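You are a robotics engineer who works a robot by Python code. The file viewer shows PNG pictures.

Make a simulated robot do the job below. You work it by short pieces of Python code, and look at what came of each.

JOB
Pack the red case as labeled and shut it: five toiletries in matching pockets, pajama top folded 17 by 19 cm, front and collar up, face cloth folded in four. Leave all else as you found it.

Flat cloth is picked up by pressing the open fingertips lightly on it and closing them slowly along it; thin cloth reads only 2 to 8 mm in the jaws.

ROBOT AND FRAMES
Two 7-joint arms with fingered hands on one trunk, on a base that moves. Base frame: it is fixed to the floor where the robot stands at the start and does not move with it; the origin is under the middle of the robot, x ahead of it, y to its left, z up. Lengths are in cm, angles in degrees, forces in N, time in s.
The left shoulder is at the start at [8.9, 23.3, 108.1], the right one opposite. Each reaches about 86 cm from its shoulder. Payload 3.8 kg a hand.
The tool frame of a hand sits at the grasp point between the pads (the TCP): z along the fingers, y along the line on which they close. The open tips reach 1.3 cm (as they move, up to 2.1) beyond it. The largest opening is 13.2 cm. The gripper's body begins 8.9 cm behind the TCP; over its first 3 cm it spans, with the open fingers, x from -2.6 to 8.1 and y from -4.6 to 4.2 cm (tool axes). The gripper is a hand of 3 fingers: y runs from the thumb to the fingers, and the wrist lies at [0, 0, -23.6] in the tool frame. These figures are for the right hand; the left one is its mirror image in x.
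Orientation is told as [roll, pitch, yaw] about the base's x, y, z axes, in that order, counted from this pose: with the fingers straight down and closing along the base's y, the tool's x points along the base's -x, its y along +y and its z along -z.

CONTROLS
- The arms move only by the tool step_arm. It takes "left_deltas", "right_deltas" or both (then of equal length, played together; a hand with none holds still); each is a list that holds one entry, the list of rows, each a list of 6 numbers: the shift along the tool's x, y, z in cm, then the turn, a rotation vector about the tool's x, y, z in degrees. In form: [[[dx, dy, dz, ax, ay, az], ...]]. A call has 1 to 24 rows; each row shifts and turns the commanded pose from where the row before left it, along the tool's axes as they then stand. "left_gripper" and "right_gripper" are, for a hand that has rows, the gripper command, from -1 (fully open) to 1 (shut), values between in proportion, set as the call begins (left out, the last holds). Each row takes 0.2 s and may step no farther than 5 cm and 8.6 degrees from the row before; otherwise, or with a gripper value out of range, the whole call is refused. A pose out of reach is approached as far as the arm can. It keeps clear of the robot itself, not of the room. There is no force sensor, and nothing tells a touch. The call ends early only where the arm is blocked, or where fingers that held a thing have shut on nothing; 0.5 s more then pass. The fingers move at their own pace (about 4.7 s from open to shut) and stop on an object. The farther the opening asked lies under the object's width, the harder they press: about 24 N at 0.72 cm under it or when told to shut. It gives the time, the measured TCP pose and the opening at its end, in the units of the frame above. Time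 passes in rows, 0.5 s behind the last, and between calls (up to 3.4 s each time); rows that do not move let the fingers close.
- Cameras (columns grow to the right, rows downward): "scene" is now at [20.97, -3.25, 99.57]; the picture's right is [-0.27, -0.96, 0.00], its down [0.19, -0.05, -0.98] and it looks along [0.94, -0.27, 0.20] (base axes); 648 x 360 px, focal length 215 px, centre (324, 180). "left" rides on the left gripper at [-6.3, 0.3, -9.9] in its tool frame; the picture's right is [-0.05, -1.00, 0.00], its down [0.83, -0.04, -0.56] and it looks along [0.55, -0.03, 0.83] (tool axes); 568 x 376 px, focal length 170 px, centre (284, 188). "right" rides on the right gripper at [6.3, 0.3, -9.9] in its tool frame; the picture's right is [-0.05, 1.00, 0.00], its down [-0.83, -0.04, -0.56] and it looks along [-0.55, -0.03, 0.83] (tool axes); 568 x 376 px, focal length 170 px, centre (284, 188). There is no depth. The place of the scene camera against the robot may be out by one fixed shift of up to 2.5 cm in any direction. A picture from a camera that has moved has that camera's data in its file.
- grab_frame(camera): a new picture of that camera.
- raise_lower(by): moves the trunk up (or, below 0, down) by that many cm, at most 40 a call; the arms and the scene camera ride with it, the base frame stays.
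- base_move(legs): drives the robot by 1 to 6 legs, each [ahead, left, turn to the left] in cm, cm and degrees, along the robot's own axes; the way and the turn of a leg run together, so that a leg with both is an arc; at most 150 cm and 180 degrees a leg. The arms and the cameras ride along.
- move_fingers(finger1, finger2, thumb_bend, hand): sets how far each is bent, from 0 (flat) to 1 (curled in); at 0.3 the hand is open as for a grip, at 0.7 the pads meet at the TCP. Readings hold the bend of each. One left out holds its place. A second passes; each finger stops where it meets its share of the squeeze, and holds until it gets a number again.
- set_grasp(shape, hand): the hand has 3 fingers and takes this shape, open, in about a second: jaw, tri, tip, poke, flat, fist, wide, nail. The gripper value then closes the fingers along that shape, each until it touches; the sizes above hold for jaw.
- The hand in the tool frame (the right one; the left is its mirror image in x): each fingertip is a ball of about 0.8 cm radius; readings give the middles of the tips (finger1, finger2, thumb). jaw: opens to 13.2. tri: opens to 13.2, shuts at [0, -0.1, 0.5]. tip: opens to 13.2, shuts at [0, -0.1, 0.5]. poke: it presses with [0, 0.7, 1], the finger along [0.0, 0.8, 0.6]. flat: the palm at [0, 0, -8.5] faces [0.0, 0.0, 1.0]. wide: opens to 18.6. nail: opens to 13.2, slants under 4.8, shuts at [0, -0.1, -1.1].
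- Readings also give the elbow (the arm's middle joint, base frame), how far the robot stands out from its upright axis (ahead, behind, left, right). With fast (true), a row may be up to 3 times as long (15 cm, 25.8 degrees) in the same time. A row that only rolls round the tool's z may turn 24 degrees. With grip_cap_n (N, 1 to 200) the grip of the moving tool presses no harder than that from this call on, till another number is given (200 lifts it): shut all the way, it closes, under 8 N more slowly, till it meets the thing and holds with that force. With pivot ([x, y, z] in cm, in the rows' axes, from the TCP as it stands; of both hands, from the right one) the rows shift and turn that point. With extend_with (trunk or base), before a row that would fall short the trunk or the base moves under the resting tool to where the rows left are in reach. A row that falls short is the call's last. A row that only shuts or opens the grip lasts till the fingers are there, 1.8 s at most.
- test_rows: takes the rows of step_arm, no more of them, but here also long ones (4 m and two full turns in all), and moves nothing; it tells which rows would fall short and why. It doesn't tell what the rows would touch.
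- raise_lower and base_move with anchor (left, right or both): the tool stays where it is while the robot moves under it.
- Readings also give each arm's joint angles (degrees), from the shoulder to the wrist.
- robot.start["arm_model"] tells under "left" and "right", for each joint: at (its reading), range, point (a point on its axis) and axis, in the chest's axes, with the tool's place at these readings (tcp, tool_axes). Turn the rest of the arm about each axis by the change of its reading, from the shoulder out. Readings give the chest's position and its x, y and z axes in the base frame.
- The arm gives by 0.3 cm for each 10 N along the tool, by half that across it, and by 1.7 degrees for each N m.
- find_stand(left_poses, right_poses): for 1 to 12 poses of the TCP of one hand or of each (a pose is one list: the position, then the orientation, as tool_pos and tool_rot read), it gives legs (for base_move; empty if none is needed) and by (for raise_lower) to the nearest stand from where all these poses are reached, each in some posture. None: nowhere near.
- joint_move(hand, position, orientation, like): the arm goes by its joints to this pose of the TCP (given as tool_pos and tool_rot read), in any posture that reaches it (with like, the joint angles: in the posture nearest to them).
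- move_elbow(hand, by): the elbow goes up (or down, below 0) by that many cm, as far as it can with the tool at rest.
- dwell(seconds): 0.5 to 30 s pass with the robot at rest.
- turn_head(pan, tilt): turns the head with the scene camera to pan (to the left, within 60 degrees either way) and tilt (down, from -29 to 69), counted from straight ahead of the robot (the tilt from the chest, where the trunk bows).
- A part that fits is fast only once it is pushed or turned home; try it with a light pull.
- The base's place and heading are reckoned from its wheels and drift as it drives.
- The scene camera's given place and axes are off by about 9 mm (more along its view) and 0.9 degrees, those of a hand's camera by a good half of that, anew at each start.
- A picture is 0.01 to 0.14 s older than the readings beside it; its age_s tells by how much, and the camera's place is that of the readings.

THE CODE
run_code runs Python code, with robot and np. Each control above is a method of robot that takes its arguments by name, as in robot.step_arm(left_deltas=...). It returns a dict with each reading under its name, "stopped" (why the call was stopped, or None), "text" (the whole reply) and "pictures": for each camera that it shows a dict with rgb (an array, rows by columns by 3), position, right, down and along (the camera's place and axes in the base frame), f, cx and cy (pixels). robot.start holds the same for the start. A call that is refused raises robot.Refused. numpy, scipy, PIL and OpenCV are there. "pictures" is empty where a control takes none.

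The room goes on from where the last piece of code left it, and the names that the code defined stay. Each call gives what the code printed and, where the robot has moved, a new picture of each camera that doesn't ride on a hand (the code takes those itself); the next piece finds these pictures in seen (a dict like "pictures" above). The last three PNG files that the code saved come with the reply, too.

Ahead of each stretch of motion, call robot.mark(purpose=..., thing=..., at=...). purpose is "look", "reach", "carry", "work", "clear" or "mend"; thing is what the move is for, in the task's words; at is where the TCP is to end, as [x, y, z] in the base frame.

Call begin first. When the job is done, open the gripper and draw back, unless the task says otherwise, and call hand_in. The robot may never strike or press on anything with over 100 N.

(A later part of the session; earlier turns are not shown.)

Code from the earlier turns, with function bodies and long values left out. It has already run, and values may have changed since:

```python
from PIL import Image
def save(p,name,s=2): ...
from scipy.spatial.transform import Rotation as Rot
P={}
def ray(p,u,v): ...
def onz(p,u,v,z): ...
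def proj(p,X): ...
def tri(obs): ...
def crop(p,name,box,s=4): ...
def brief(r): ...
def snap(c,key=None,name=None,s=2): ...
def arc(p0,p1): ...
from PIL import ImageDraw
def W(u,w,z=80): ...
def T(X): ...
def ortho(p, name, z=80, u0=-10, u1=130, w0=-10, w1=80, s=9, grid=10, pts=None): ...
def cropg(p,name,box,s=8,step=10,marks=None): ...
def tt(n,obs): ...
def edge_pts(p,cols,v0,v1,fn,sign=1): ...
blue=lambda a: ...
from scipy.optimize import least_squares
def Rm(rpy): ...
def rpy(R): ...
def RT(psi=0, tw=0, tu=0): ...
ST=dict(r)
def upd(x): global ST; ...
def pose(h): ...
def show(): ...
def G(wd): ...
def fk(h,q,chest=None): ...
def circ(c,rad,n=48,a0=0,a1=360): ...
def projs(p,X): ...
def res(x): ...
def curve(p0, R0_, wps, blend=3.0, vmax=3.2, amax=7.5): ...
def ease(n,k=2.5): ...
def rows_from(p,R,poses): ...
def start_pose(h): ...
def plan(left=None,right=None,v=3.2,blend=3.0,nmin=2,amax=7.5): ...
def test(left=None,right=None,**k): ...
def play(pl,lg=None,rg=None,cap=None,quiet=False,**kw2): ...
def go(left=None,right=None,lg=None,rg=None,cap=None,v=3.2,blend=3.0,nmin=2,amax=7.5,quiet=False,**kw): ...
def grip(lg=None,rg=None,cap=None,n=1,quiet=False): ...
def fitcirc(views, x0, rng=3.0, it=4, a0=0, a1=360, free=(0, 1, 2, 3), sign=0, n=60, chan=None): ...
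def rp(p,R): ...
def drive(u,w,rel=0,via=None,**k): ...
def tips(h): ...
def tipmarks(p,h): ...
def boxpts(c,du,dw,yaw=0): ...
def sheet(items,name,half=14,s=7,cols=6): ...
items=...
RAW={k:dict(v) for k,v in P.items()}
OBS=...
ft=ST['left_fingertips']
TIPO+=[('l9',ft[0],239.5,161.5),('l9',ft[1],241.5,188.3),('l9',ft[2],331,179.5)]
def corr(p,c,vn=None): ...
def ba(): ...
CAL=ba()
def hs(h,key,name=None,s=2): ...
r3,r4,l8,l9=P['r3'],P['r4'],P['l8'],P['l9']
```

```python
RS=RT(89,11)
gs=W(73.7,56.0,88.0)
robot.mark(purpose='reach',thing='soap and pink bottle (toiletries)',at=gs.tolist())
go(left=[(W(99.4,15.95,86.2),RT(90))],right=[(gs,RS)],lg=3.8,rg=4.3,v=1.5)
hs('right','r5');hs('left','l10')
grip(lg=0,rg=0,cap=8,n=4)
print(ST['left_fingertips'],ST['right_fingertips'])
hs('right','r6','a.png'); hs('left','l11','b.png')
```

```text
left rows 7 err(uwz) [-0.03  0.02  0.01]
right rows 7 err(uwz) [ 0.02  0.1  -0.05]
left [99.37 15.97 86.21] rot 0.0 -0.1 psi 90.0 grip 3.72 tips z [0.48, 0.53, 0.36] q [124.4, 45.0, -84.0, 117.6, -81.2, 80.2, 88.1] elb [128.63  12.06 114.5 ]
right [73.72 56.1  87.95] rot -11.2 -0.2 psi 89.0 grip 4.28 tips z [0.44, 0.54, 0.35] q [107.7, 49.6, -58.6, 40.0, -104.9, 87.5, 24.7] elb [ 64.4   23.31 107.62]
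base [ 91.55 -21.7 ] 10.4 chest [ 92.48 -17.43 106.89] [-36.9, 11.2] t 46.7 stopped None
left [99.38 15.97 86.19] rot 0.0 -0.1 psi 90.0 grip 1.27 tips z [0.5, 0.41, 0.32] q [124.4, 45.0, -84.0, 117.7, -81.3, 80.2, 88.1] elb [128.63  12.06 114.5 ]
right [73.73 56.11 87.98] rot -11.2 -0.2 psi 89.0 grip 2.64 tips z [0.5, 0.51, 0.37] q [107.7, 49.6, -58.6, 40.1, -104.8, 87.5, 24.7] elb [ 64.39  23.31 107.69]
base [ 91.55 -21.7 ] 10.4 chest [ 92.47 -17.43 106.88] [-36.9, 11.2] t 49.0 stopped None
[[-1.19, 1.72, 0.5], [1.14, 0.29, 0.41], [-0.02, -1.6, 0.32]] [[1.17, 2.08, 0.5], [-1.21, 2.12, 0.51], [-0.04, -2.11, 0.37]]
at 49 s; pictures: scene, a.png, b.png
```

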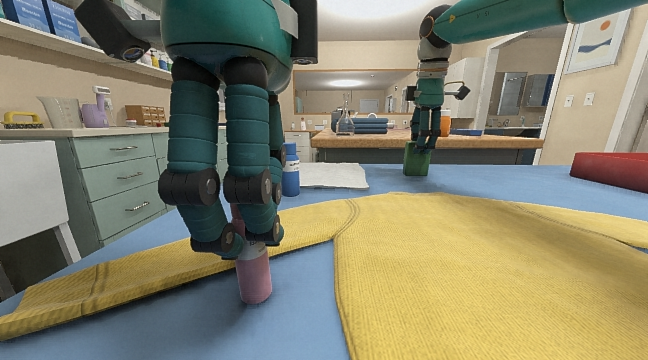

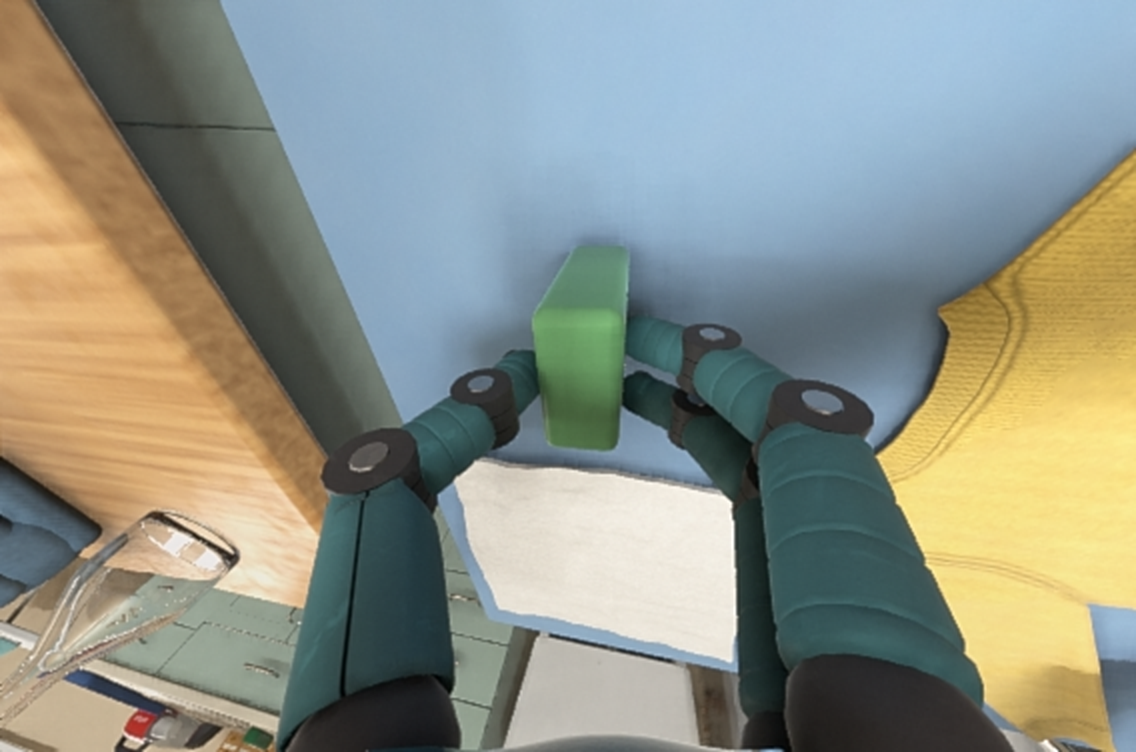

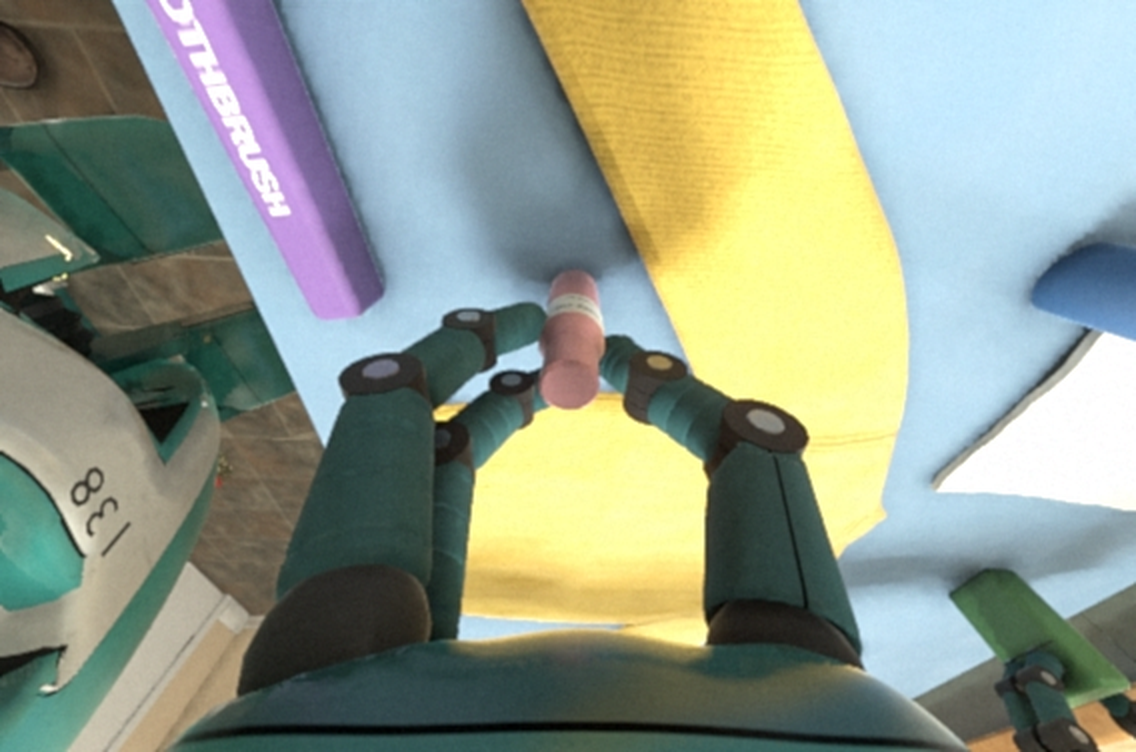

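```python
l10,l11,r5,r6=P['l10'],P['l11'],P['r5'],P['r6']
def cyl(p,c0,c1,r0,r1): return list(projs(p,circ(c0,r0,16)))+list(projs(p,circ(c1,r1,16)))
cropg(l10,'a.png',(240,120,330,215),9,marks=cyl(l10,(99.4,15.95,80.6),(99.4,15.95,89.1),1.05,.82))
cropg(l11,'b.png',(240,120,330,215),9,marks=cyl(l11,(99.4,15.95,80.6),(99.4,15.95,89.1),1.05,.82))
cropg(snap('scene'),'c.png',(180,170,320,320),6)
```

```text
at 49 s; pictures: a.png, b.png, c.png
```

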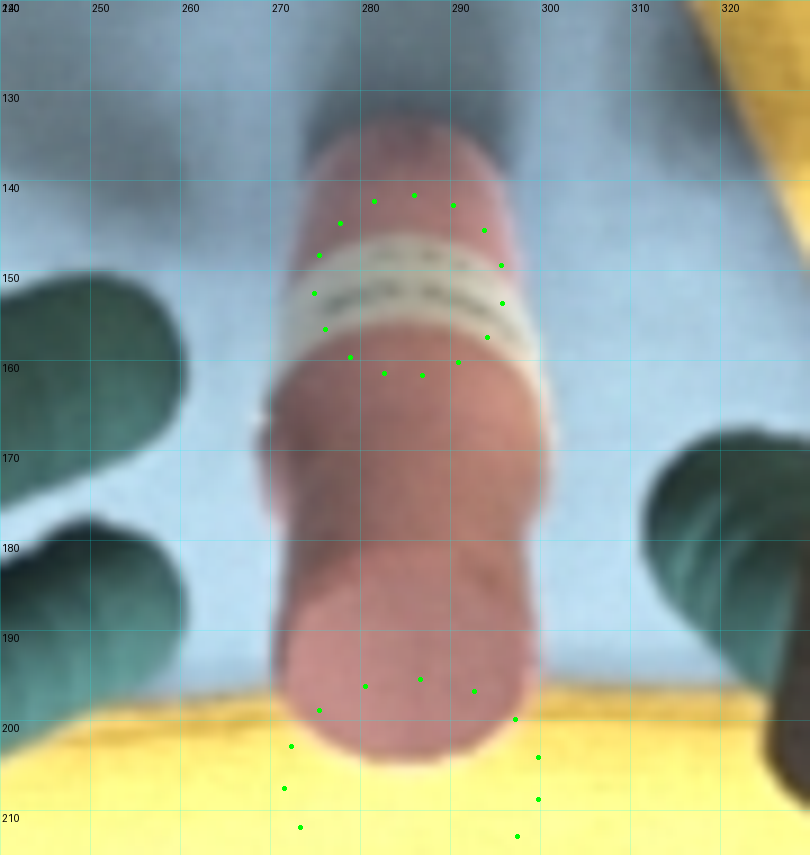

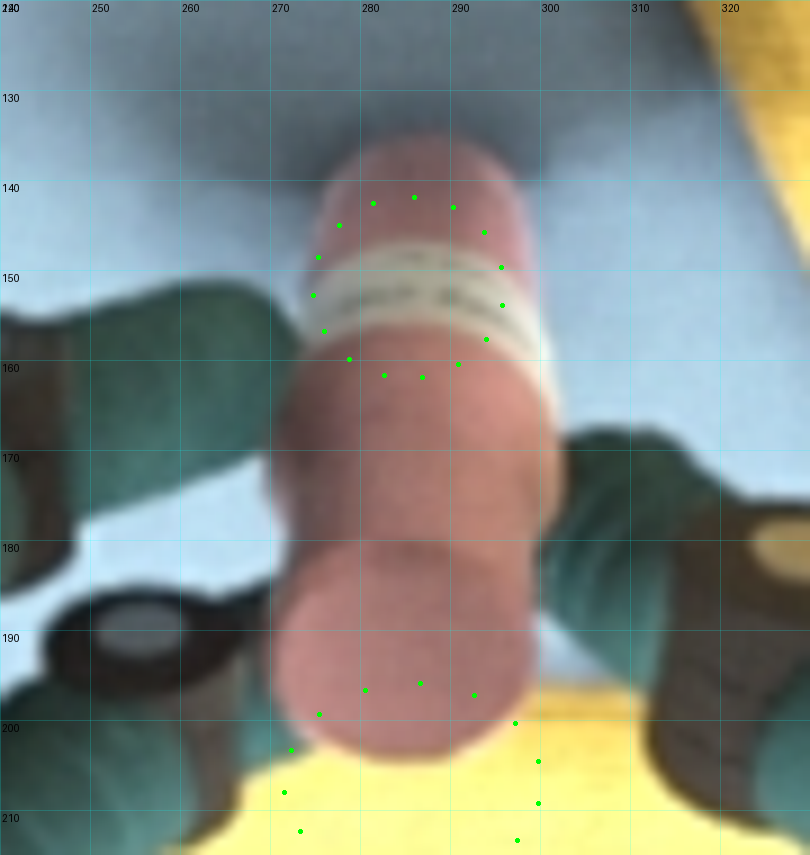

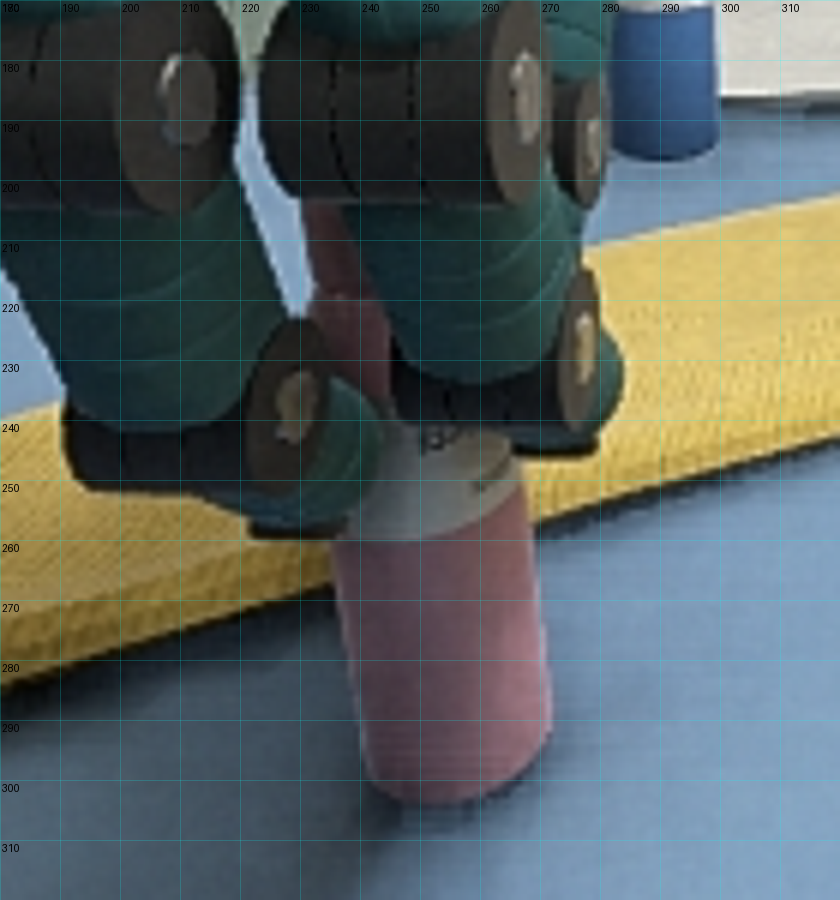

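```python
def Rz(a): return Rot.from_euler('z',a,degrees=True).as_matrix()
GR={'soap':pose('right'),'pink':pose('left')}
Rsoap=Rz(101)@RS
Lw=[(W(99.4,15.95,96),RT(90)),(W(102,13,97),RT(100))]
Rw=[(W(73.7,55,94),RS),(W(67,38,99),Rz(45)@RS),(W(58,18,100),Rsoap)]
test(Lw,Rw)
robot.mark(purpose='carry',thing='soap and pink bottle (toiletries)',at=W(17.1,7.85,88.6).tolist())
go(Lw,Rw,v=3.2,blend=4)
hs('right','r7','a.png'); hs('left','l12','b.png')
```

```text
every row is in reach
left rows 18 err(uwz) [ 0.04 -0.05  0.  ]
right rows 18 err(uwz) [-0.02 -0.07  0.  ]
left [102.04  12.95  97.  ] rot 0.0 0.2 psi 100.1 grip 1.24 tips z [0.5, 0.41, 0.33] q [134.5, 54.3, -76.0, 121.6, -65.8, 87.3, 96.4] elb [131.7    8.4  120.72]
right [ 57.98  17.93 100.  ] rot -11.0 0.0 psi -169.9 grip 2.64 tips z [0.5, 0.51, 0.37] q [89.9, 131.4, -52.7, 120.4, -49.3, 87.0, -70.8] elb [ 41.1   -8.38 121.28]
base [ 91.55 -21.7 ] 10.4 chest [ 92.48 -17.45 106.88] [-36.9, 11.2] t 53.0 stopped None
at 53 s; pictures: scene, a.png, b.png
```

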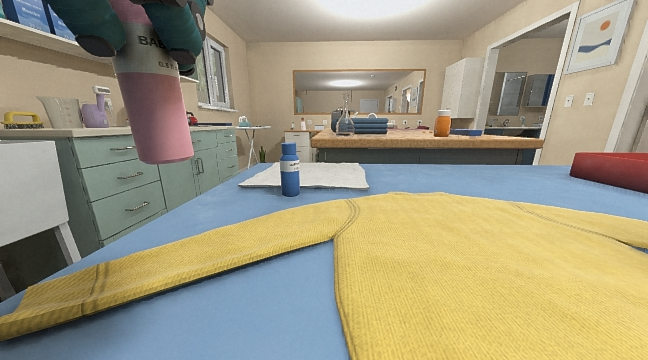

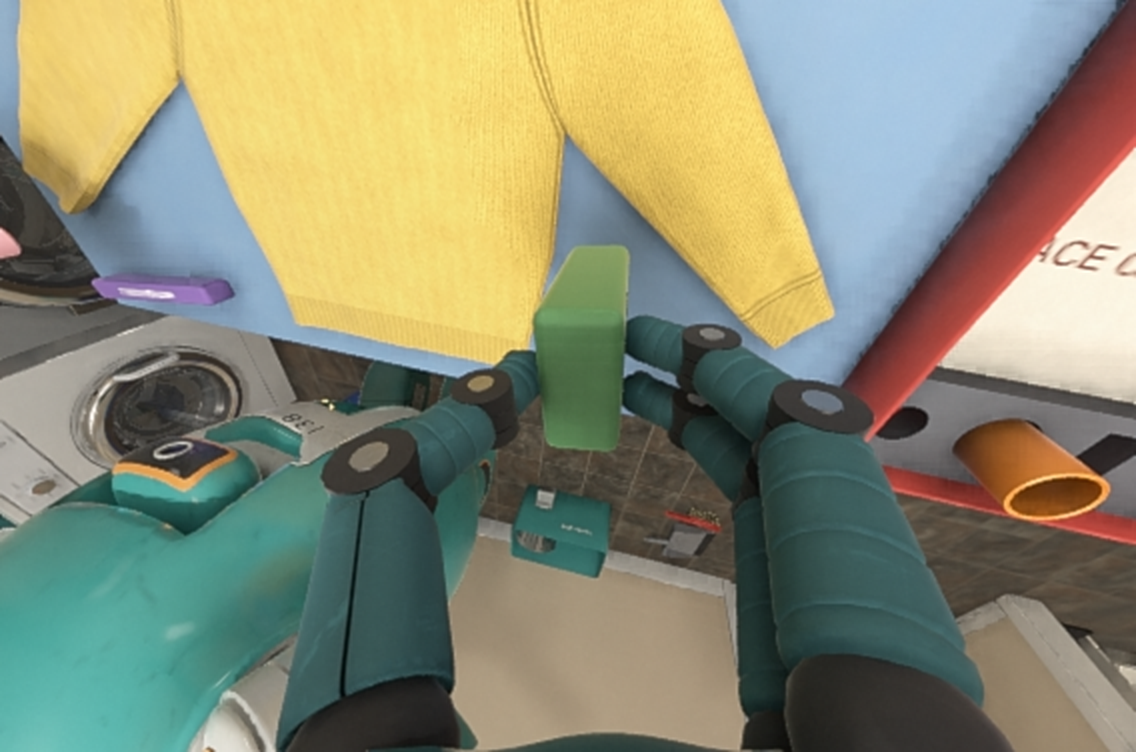

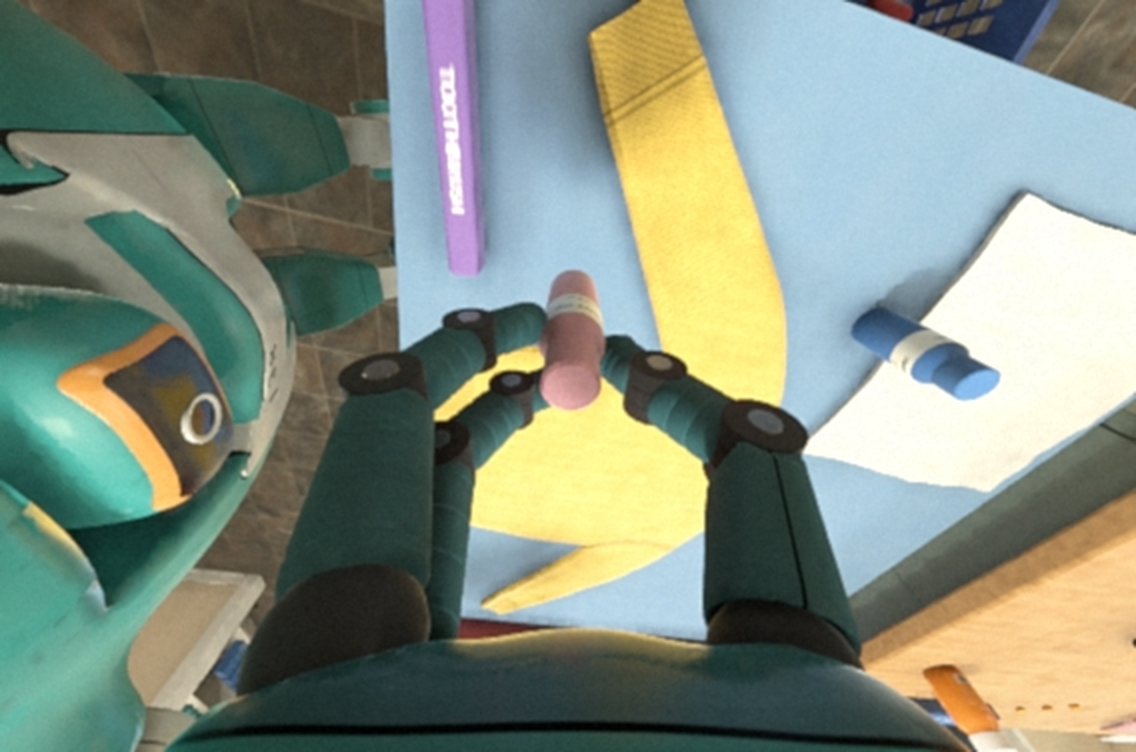

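```python
drive(64,-26,0)
p=hs('right','r8','a.png'); ortho(p,'b.png',z=83.6,u0=-5,u1=45,w0=-5,w1=30,s=24,grid=2)
```

```text
left [68.71  9.72 96.95] rot 0.0 0.2 psi 89.5 grip 1.3 tips z [0.51, 0.32, 0.43] q [134.4, 54.3, -76.1, 121.5, -65.9, 87.4, 96.3] elb [ 98.58  10.58 120.7 ]
right [ 24.47   6.56 100.03] rot -11.0 0.0 psi 179.5 grip 2.64 tips z [0.5, 0.51, 0.37] q [89.9, 131.3, -52.6, 120.4, -49.4, 87.1, -70.6] elb [ 12.57 -22.46 121.29]
base [ 64.77 -26.21] -0.1 chest [ 64.86 -21.99 106.87] [-37.0, 11.2] t 56.0 stopped None
at 56 s; pictures: scene, a.png, b.png
```

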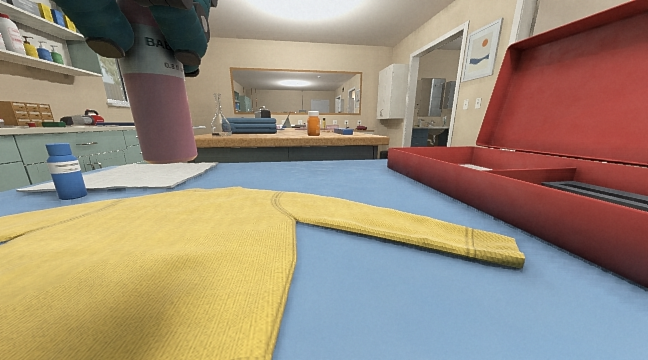

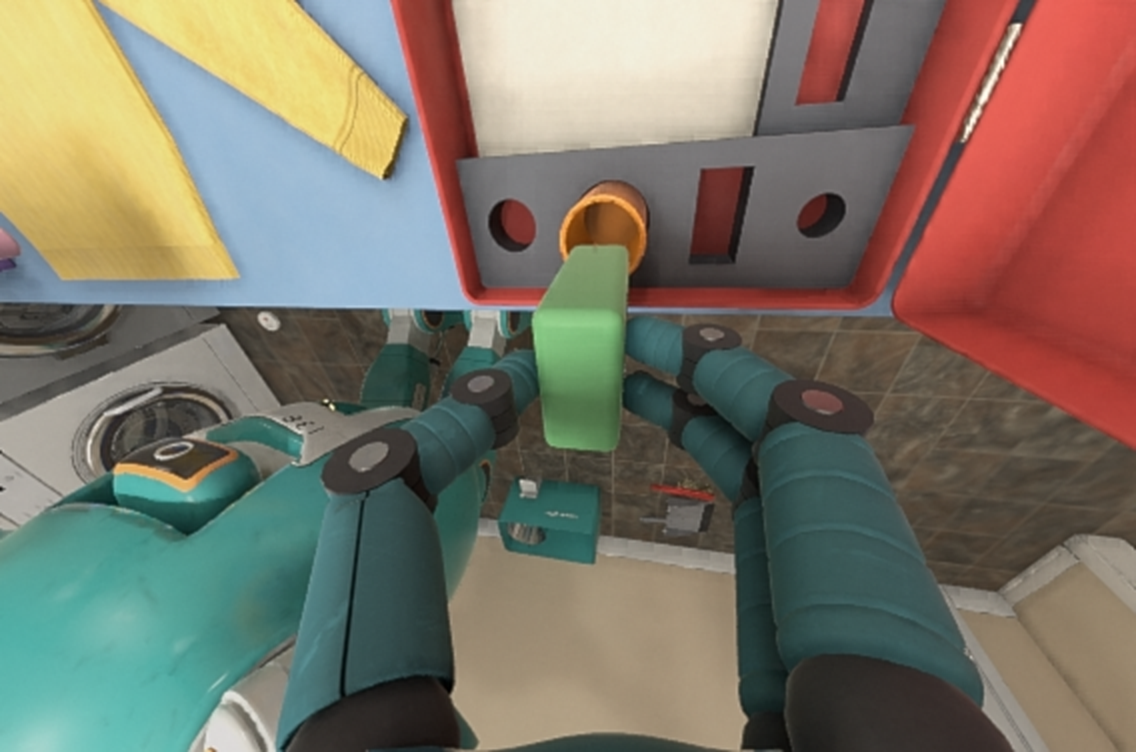

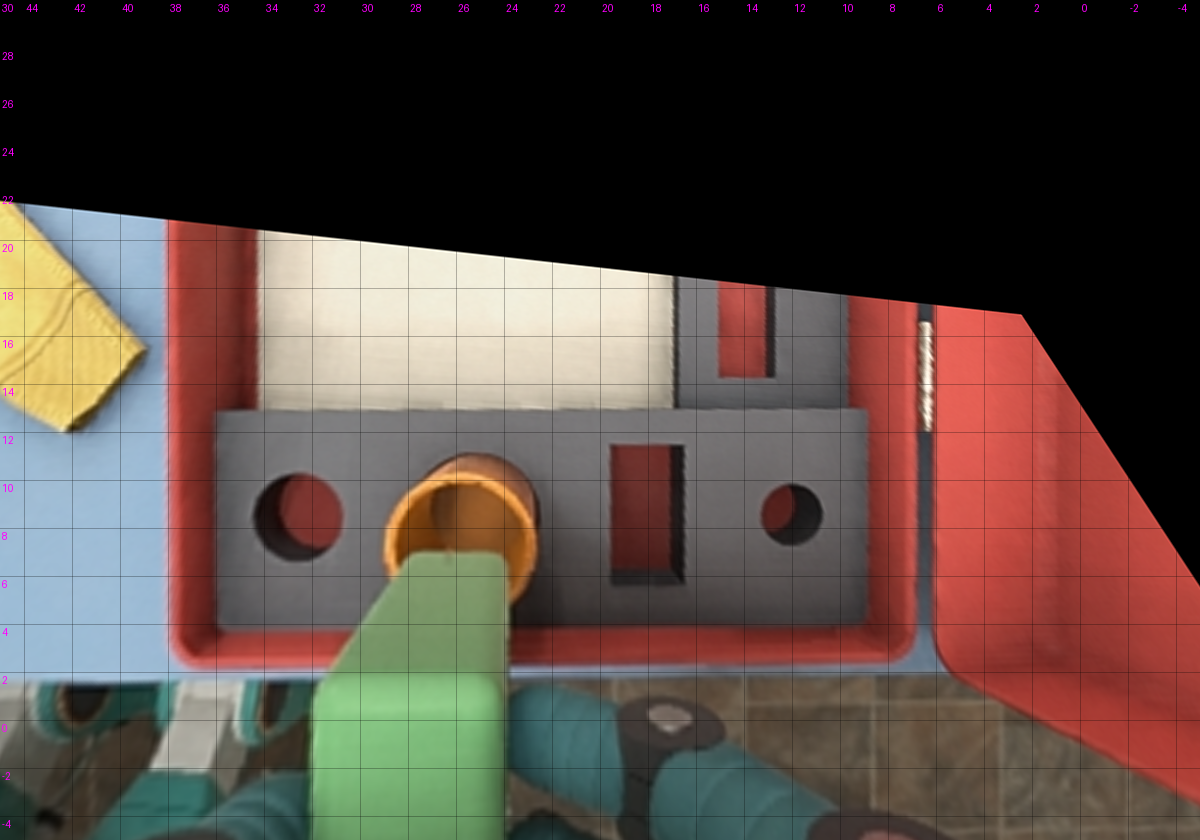

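```python
def boxfit(p,pts,x0,dims,free):
    pass
r8=P['r8']
mk=list(projs(r6,boxpts((73.65,56.05,89.1),5.35,2.64,1)))+list(projs(r6,boxpts((73.65,56.05,80.6),5.35,2.64,1)))
cropg(r6,'a.png',(250,110,340,235),7,marks=mk)
cropg(r5,'b.png',(250,110,340,235),7,marks=mk)
im=Image.new('RGB',(1270,875)); im.paste(Image.open('b.png'),(0,0)); im.paste(Image.open('a.png'),(640,0)); im.save('a.png')
import os; os.remove('b.png')
```

```text
at 56 s; pictures: a.png
```

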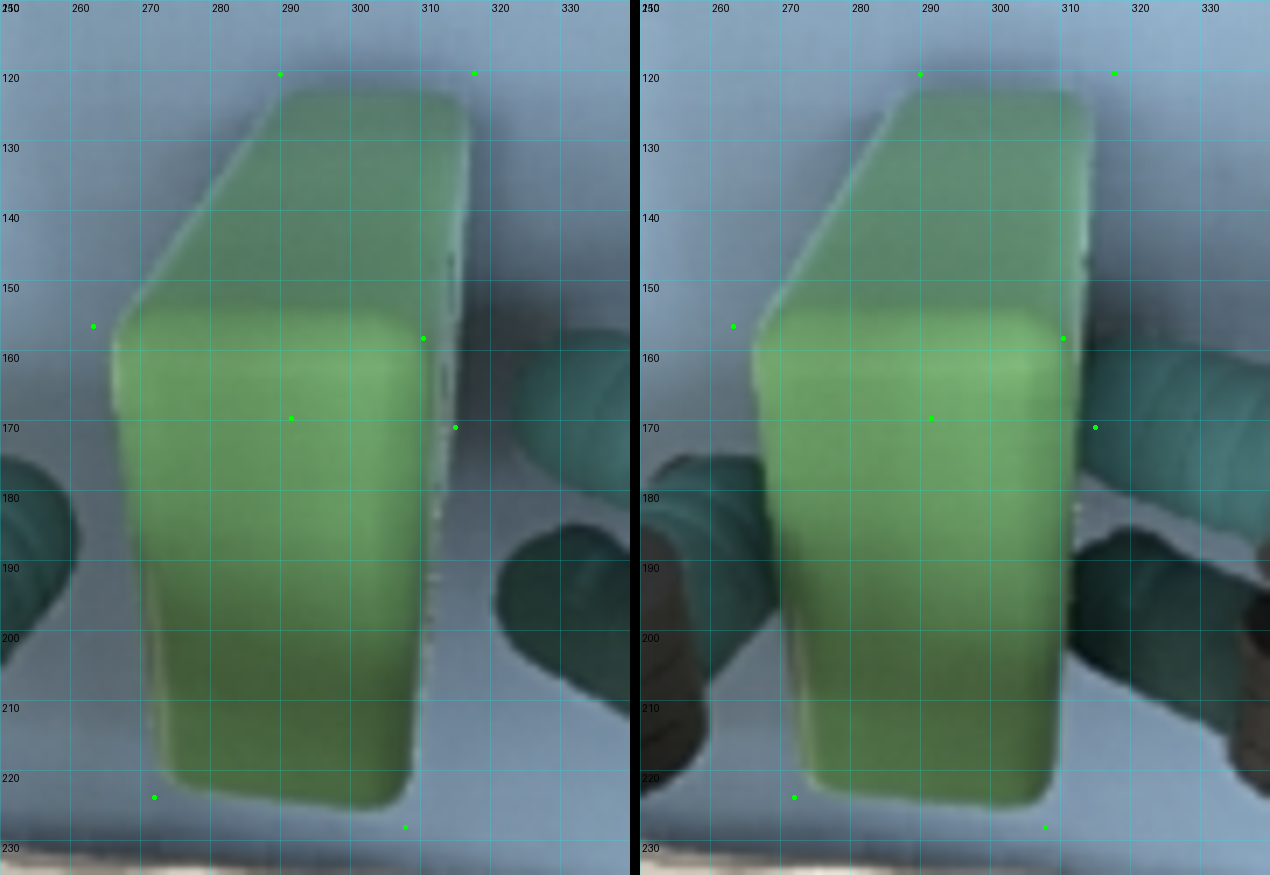

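```python
p0,Rg=GR['soap']; bs=Rg.T@(W(73.7,56.27,80.6)-p0); print(bs)
Rp=Rz(91)@RT(89,9)
def at(b,R,u,w,z): return W(u,w,z)-R@b
wp=[(at(bs,Rp,18.0,8.55,91.5),Rp),(at(bs,Rp,18.0,8.55,85.2),Rp)]
test(right=wp)
go(right=wp,v=2.2,blend=1.5)
p=hs('right','r9')
t,R=pose('right'); c=T(t+R@bs); print(c)
cropg(p,'a.png',(230,80,400,230),6,marks=list(projs(p,boxpts(c,2.64,5.35)))+list(projs(p,boxpts((18,8.55,83.6),3.0,5.75))))
save(p,'b.png')
```

```text
[0.05 1.27 7.27]
every row is in reach
right rows 9 err(uwz) [-0.06 -0.03 -0.05]
left [68.61  9.67 96.98] rot 0.0 0.1 psi 89.5 grip 1.3 tips z [0.51, 0.32, 0.43] q [134.4, 54.3, -76.1, 121.5, -65.9, 87.3, 96.3] elb [ 98.58  10.58 120.7 ]
right [18.06  8.49 92.53] rot -9.2 -0.3 psi 179.7 grip 2.64 tips z [0.5, 0.51, 0.37] q [83.6, 129.2, -64.3, 114.5, -56.6, 76.7, -82.4] elb [ 12.19 -20.81 121.02]
base [ 64.74 -26.22] -0.1 chest [ 64.76 -22.01 106.86] [-37.0, 11.2] t 58.1 stopped None
[17.97  8.5  85.15]
at 58 s; pictures: scene, a.png, b.png
```

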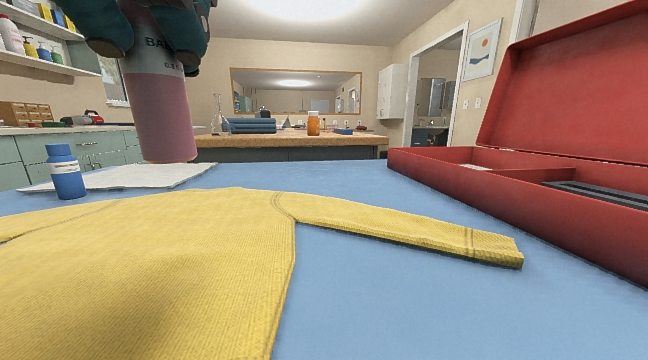

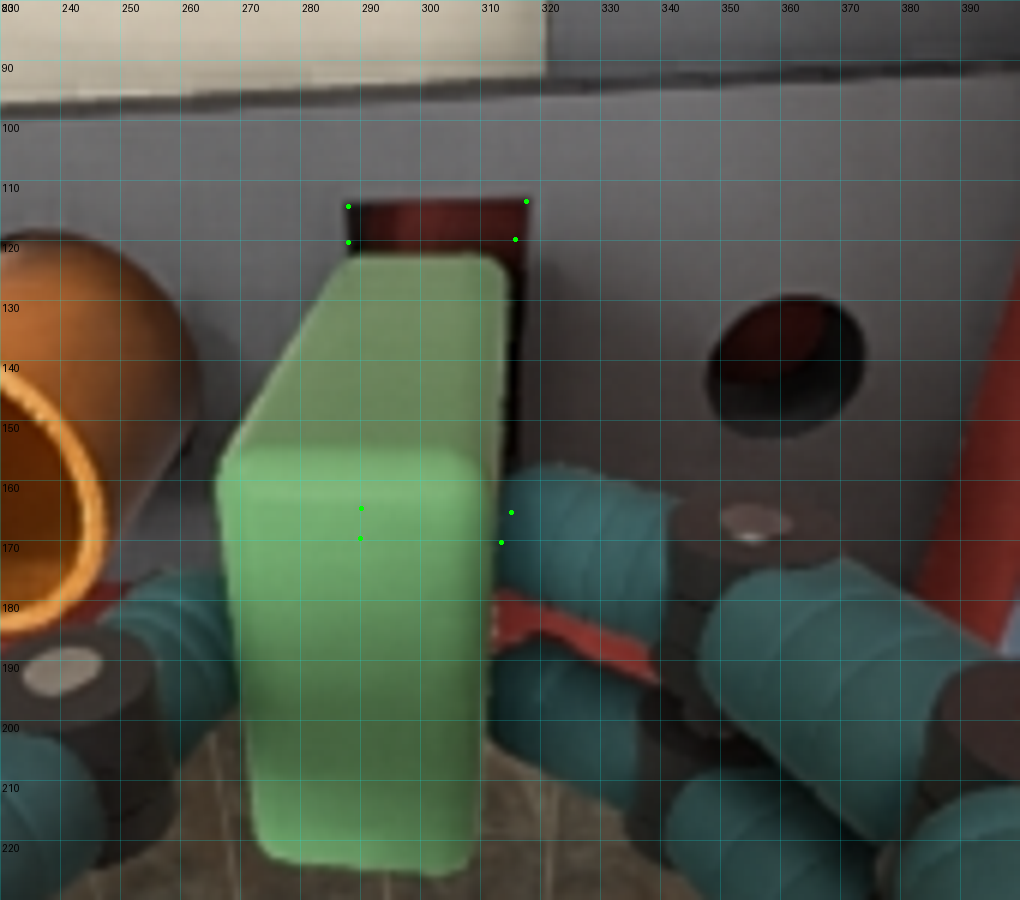

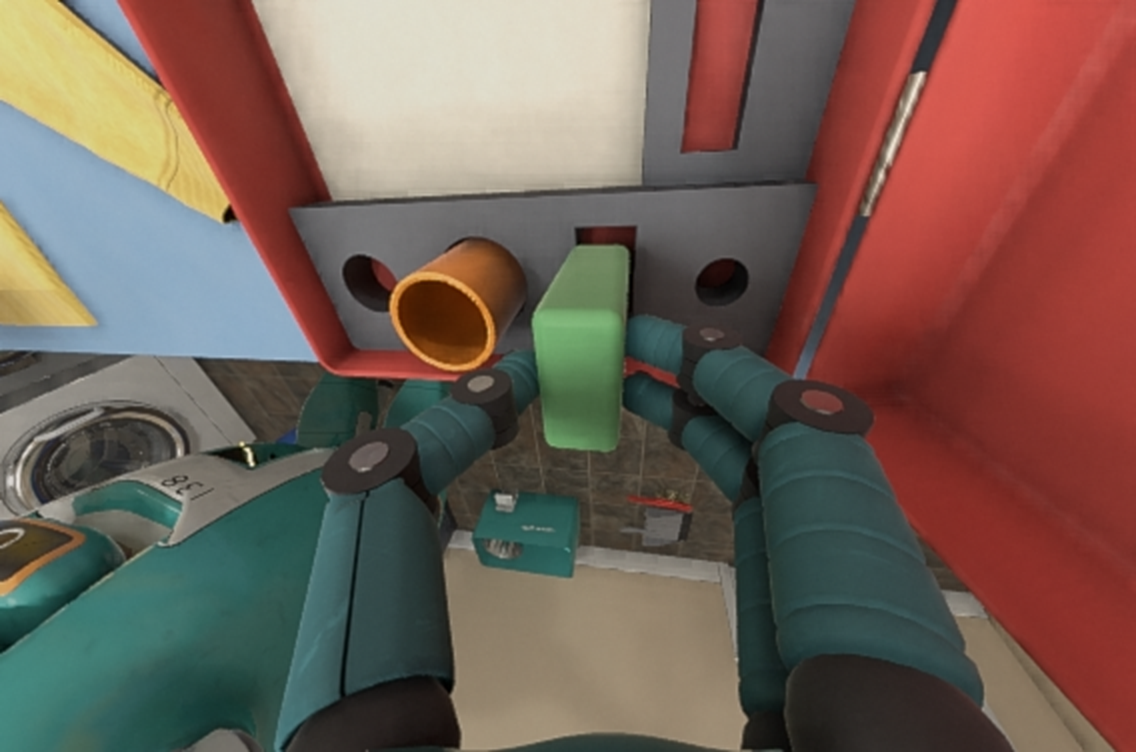

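```python
go(right=[(at(bs,Rp,17.9,8.6,84.3),Rp),(at(bs,Rp,17.9,8.6,81.2),Rp)],v=1.0,blend=.3)
p=hs('right','r10','a.png')
```

```text
right rows 7 err(uwz) [-0.05  0.    0.05]
left [68.61  9.67 96.98] rot 0.0 0.1 psi 89.5 grip 1.3 tips z [0.51, 0.32, 0.43] q [134.4, 54.3, -76.1, 121.5, -65.9, 87.3, 96.3] elb [ 98.58  10.58 120.7 ]
right [17.97  8.57 88.63] rot -8.8 -0.1 psi -179.7 grip 2.64 tips z [0.5, 0.51, 0.37] q [80.9, 127.7, -68.1, 116.2, -59.5, 69.8, -83.0] elb [ 11.9  -19.91 120.61]
base [ 64.74 -26.22] -0.1 chest [ 64.76 -22.01 106.86] [-37.0, 11.2] t 59.8 stopped None
at 60 s; pictures: scene, a.png
```

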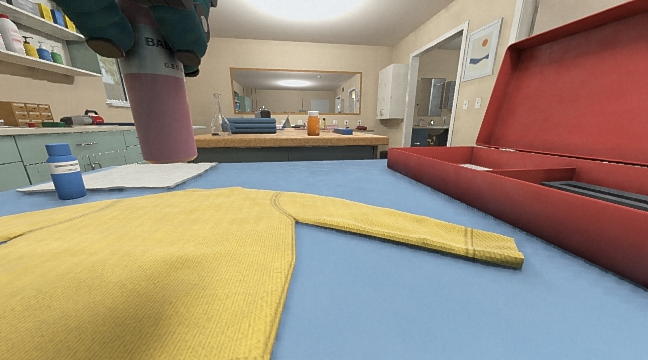

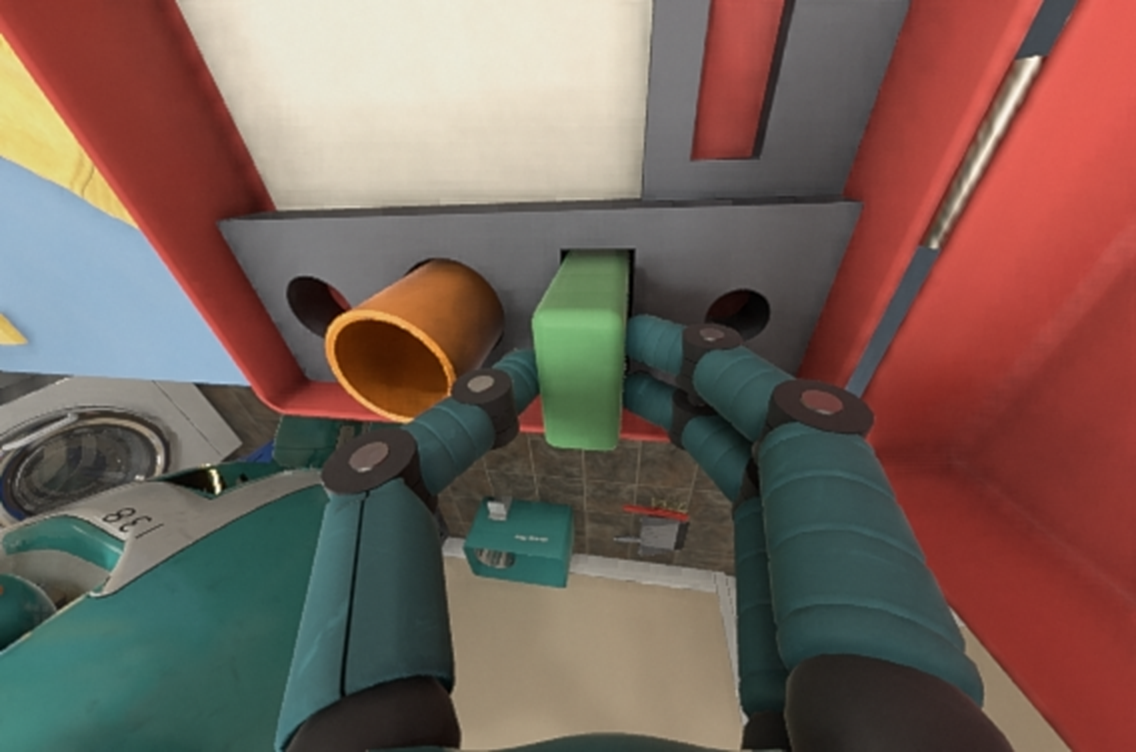

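```python
robot.mark(purpose='clear',thing='soap (toiletry)',at=W(32,-6,104).tolist())
grip(rg=3.9,quiet=True)
t,R=pose('right')
Rw=[(t+[0,0,6],R),(W(24,3,101),RT(150)),(W(32,-6,104),RT(90))]
Lw=[(W(54,12,97.5),RT(90))]
test(Lw,Rw)
go(Lw,Rw,v=3.0,blend=2.5)
robot.mark(purpose='carry',thing='pink bottle (toiletry)',at=W(11.5,8.5,86.8).tolist())
drive(39,-29.5,0)
p=hs('left','l13','a.png'); ortho(p,'b.png',z=83.6,u0=-5,u1=45,w0=-5,w1=30,s=24,grid=2)
```

```text
every row is in reach
left rows 17 err(uwz) [0.13 0.02 0.  ]
right rows 17 err(uwz) [ 0.03  0.04 -0.1 ]
left [54.13 12.02 97.5 ] rot 0.1 0.1 psi 90.0 grip 1.24 tips z [0.51, 0.32, 0.43] q [138.8, 28.6, -78.0, 93.9, -67.5, 88.5, 95.5] elb [ 84.05  12.24 120.71]
right [ 32.03  -5.96 103.9 ] rot -0.2 0.1 psi 90.0 grip 3.91 tips z [0.51, 0.53, 0.38] q [104.7, 140.3, -35.5, 143.8, -36.3, 98.9, 41.8] elb [ 14.04 -28.82 120.5 ]
base [ 64.74 -26.22] -0.1 chest [ 64.77 -22.02 106.89] [-37.0, 11.2] t 65.6 stopped None
left [28.5   8.65 97.49] rot 0.1 0.1 psi 89.8 grip 1.24 tips z [0.51, 0.32, 0.43] q [138.8, 28.5, -77.9, 93.9, -67.5, 88.5, 95.5] elb [ 58.49   8.94 120.71]
right [  6.5   -9.41 103.91] rot -0.2 0.1 psi 89.8 grip 3.91 tips z [0.51, 0.53, 0.38] q [104.8, 140.4, -35.5, 143.8, -36.3, 99.0, 41.7] elb [-11.36 -32.4  120.5 ]
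base [ 39.5  -29.86] -0.1 chest [ 39.29 -25.31 106.91] [-37.0, 11.2] t 68.8 stopped None
at 69 s; pictures: scene, a.png, b.png
```

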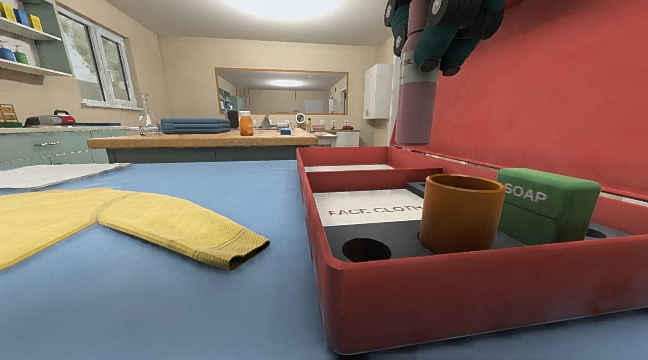

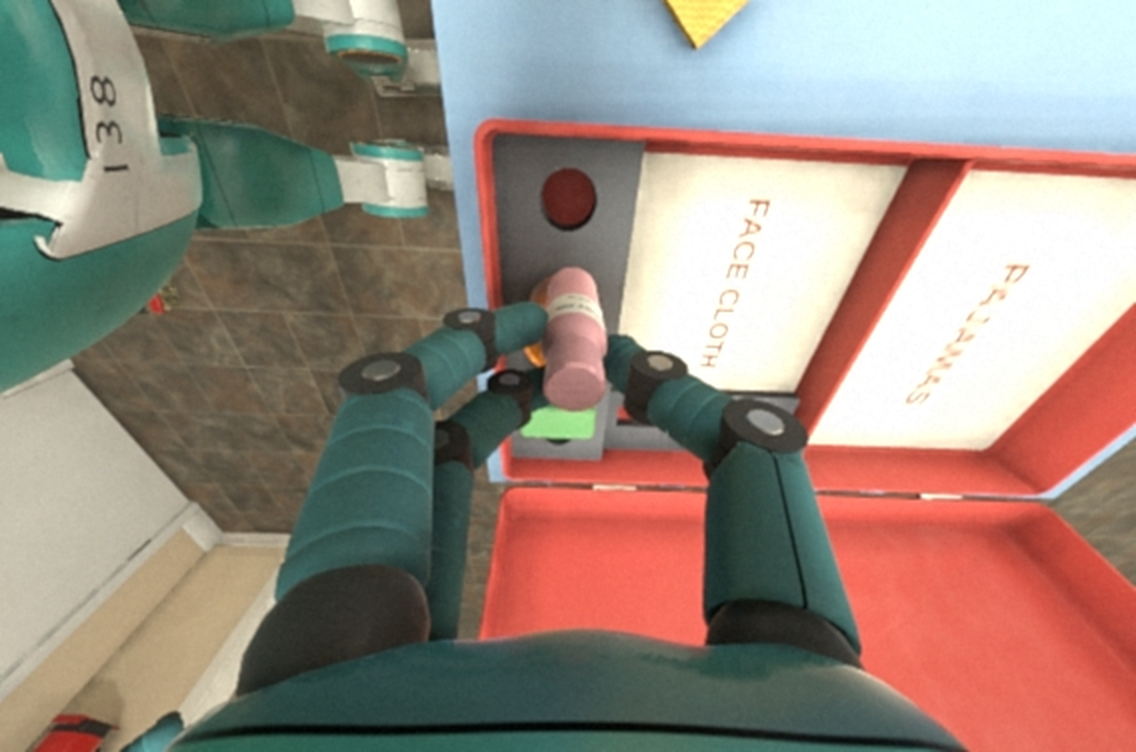

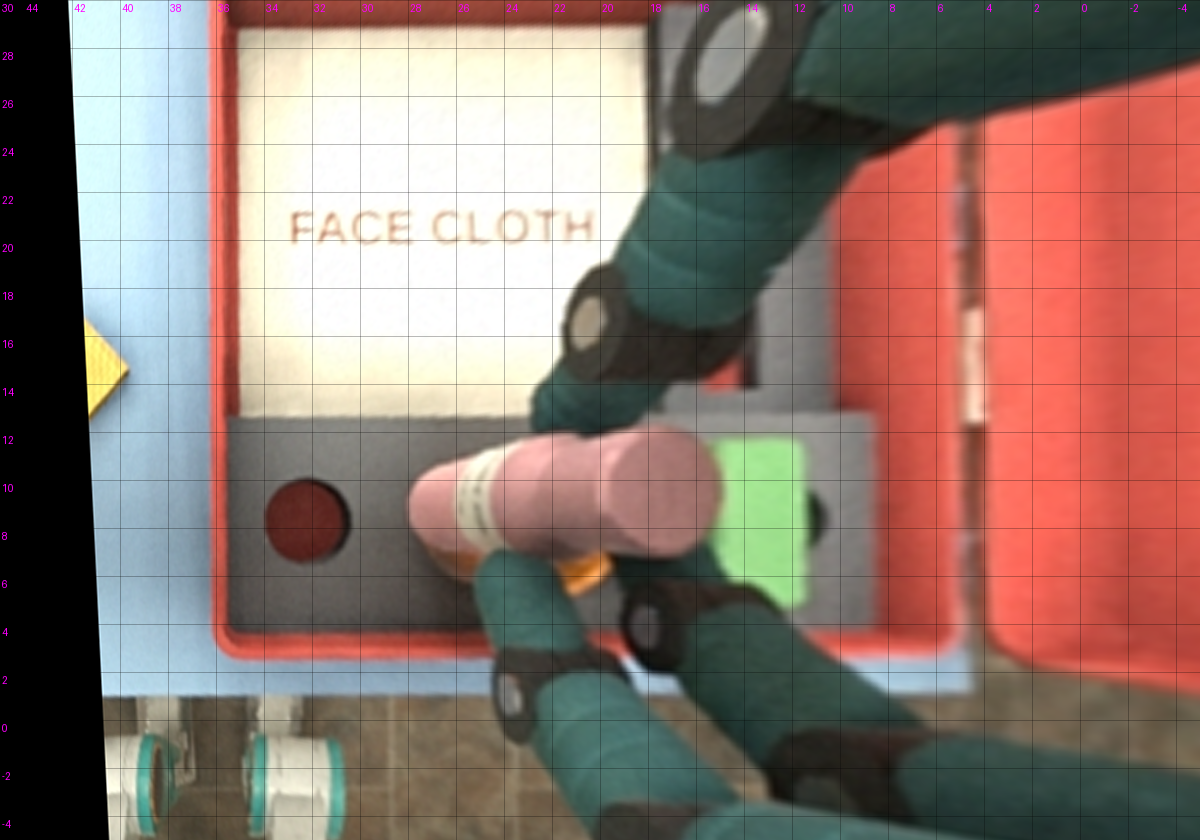

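```python
l13=P['l13']; t,R=pose('left'); tz=t[2]; print(T(t))
foot=fitcirc([l13],[29.1,8.75,tz-5.5,1.03],rng=2.5,it=8,a0=-60,a1=60,free=(0,1)); cap=fitcirc([l13],[29.1,8.7,tz+2.9,.83],rng=2.5,it=8,a0=90,a1=270,free=(0,1))
print(foot,cap)
cropg(l13,'a.png',(245,120,330,215),9,marks=cyl(l13,foot[0][:3],cap[0][:3],1.03,.83))
s=snap('scene'); cropg(s,'b.png',(370,0,470,160),6)
```

```text
[28.5   8.65 97.49]
(array([29.34,  8.66, 91.99,  1.03]), 0.22) (array([ 29.45,   8.66, 100.39,   0.83]), 0.44)
at 69 s; pictures: a.png, b.png
```

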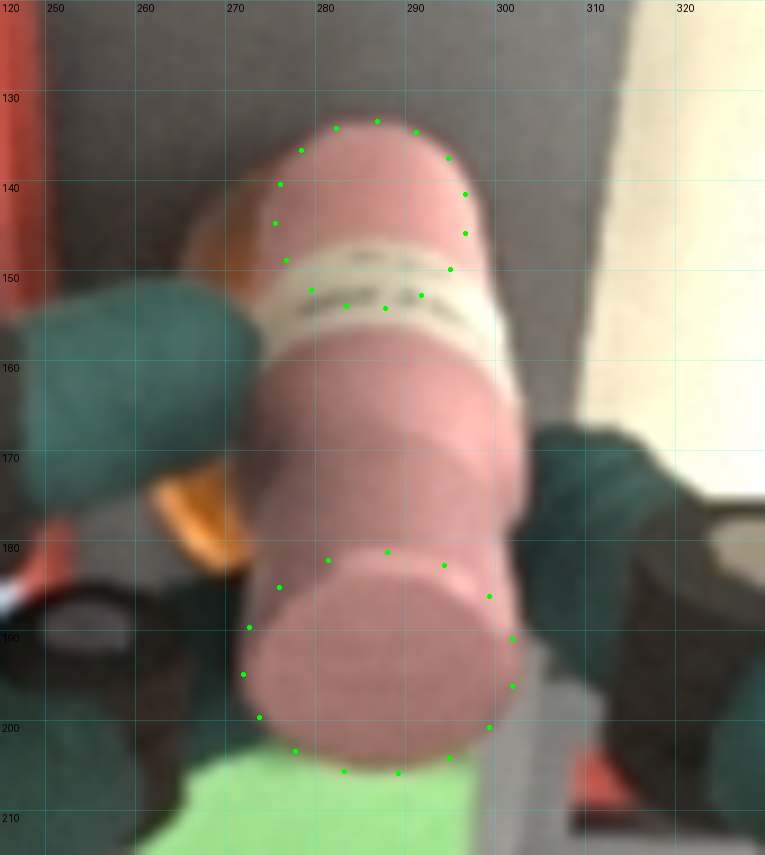

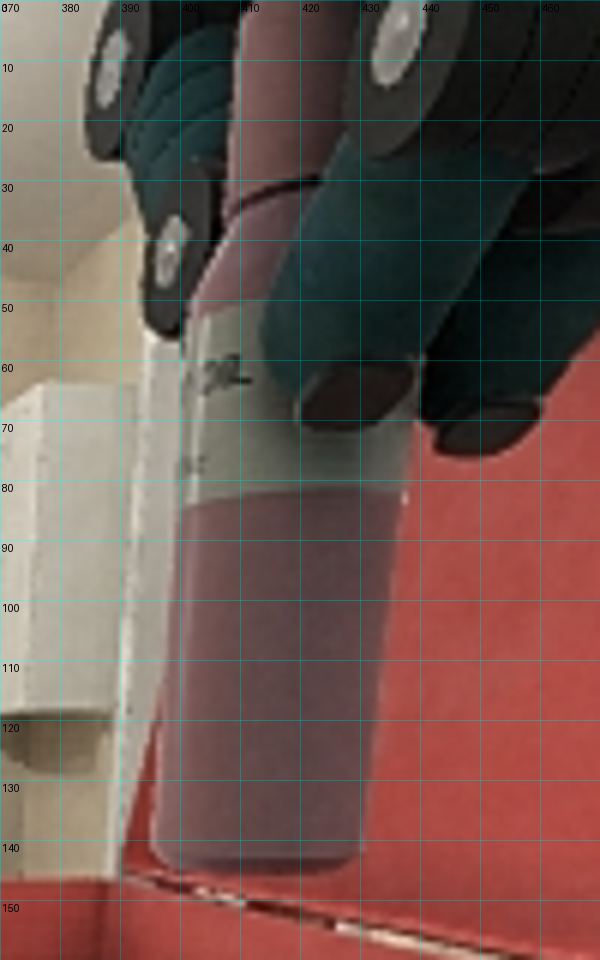

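```python
wp=[(W(10.97,8.4,97.3),RT(90)),(W(10.97,8.4,90.6),RT(90))]
test(wp)
go(wp,v=2.6,blend=2)
p=hs('left','l14'); t,R=pose('left'); tz=t[2]
foot=fitcirc([p],[11.75,8.4,tz-5.5,1.07],rng=2.5,it=8,a0=-60,a1=60,free=(0,1)); print(foot)
cropg(p,'a.png',(235,90,335,215),8,marks=cyl(p,foot[0][:3],(11.75,8.4,83.6),1.07,1.28))
save(p,'b.png')
```

```text
every row is in reach
left rows 12 err(uwz) [0.04 0.05 0.03]
left [11.01  8.45 90.63] rot 0.2 0.2 psi 89.9 grip 1.3 tips z [0.51, 0.32, 0.43] q [140.0, -8.3, -81.7, 45.6, -70.6, 87.7, 82.7] elb [ 40.26   1.97 114.41]
right [  6.51  -9.41 103.92] rot -0.2 0.1 psi 89.8 grip 3.91 tips z [0.51, 0.53, 0.38] q [104.8, 140.4, -35.5, 143.8, -36.3, 99.0, 41.7] elb [-11.36 -32.4  120.5 ]
base [ 39.48 -29.87] -0.1 chest [ 39.3  -25.33 106.91] [-37.0, 11.2] t 71.5 stopped None
(array([11.71,  8.42, 85.13,  1.07]), 0.23)
at 71 s; pictures: scene, a.png, b.png
```

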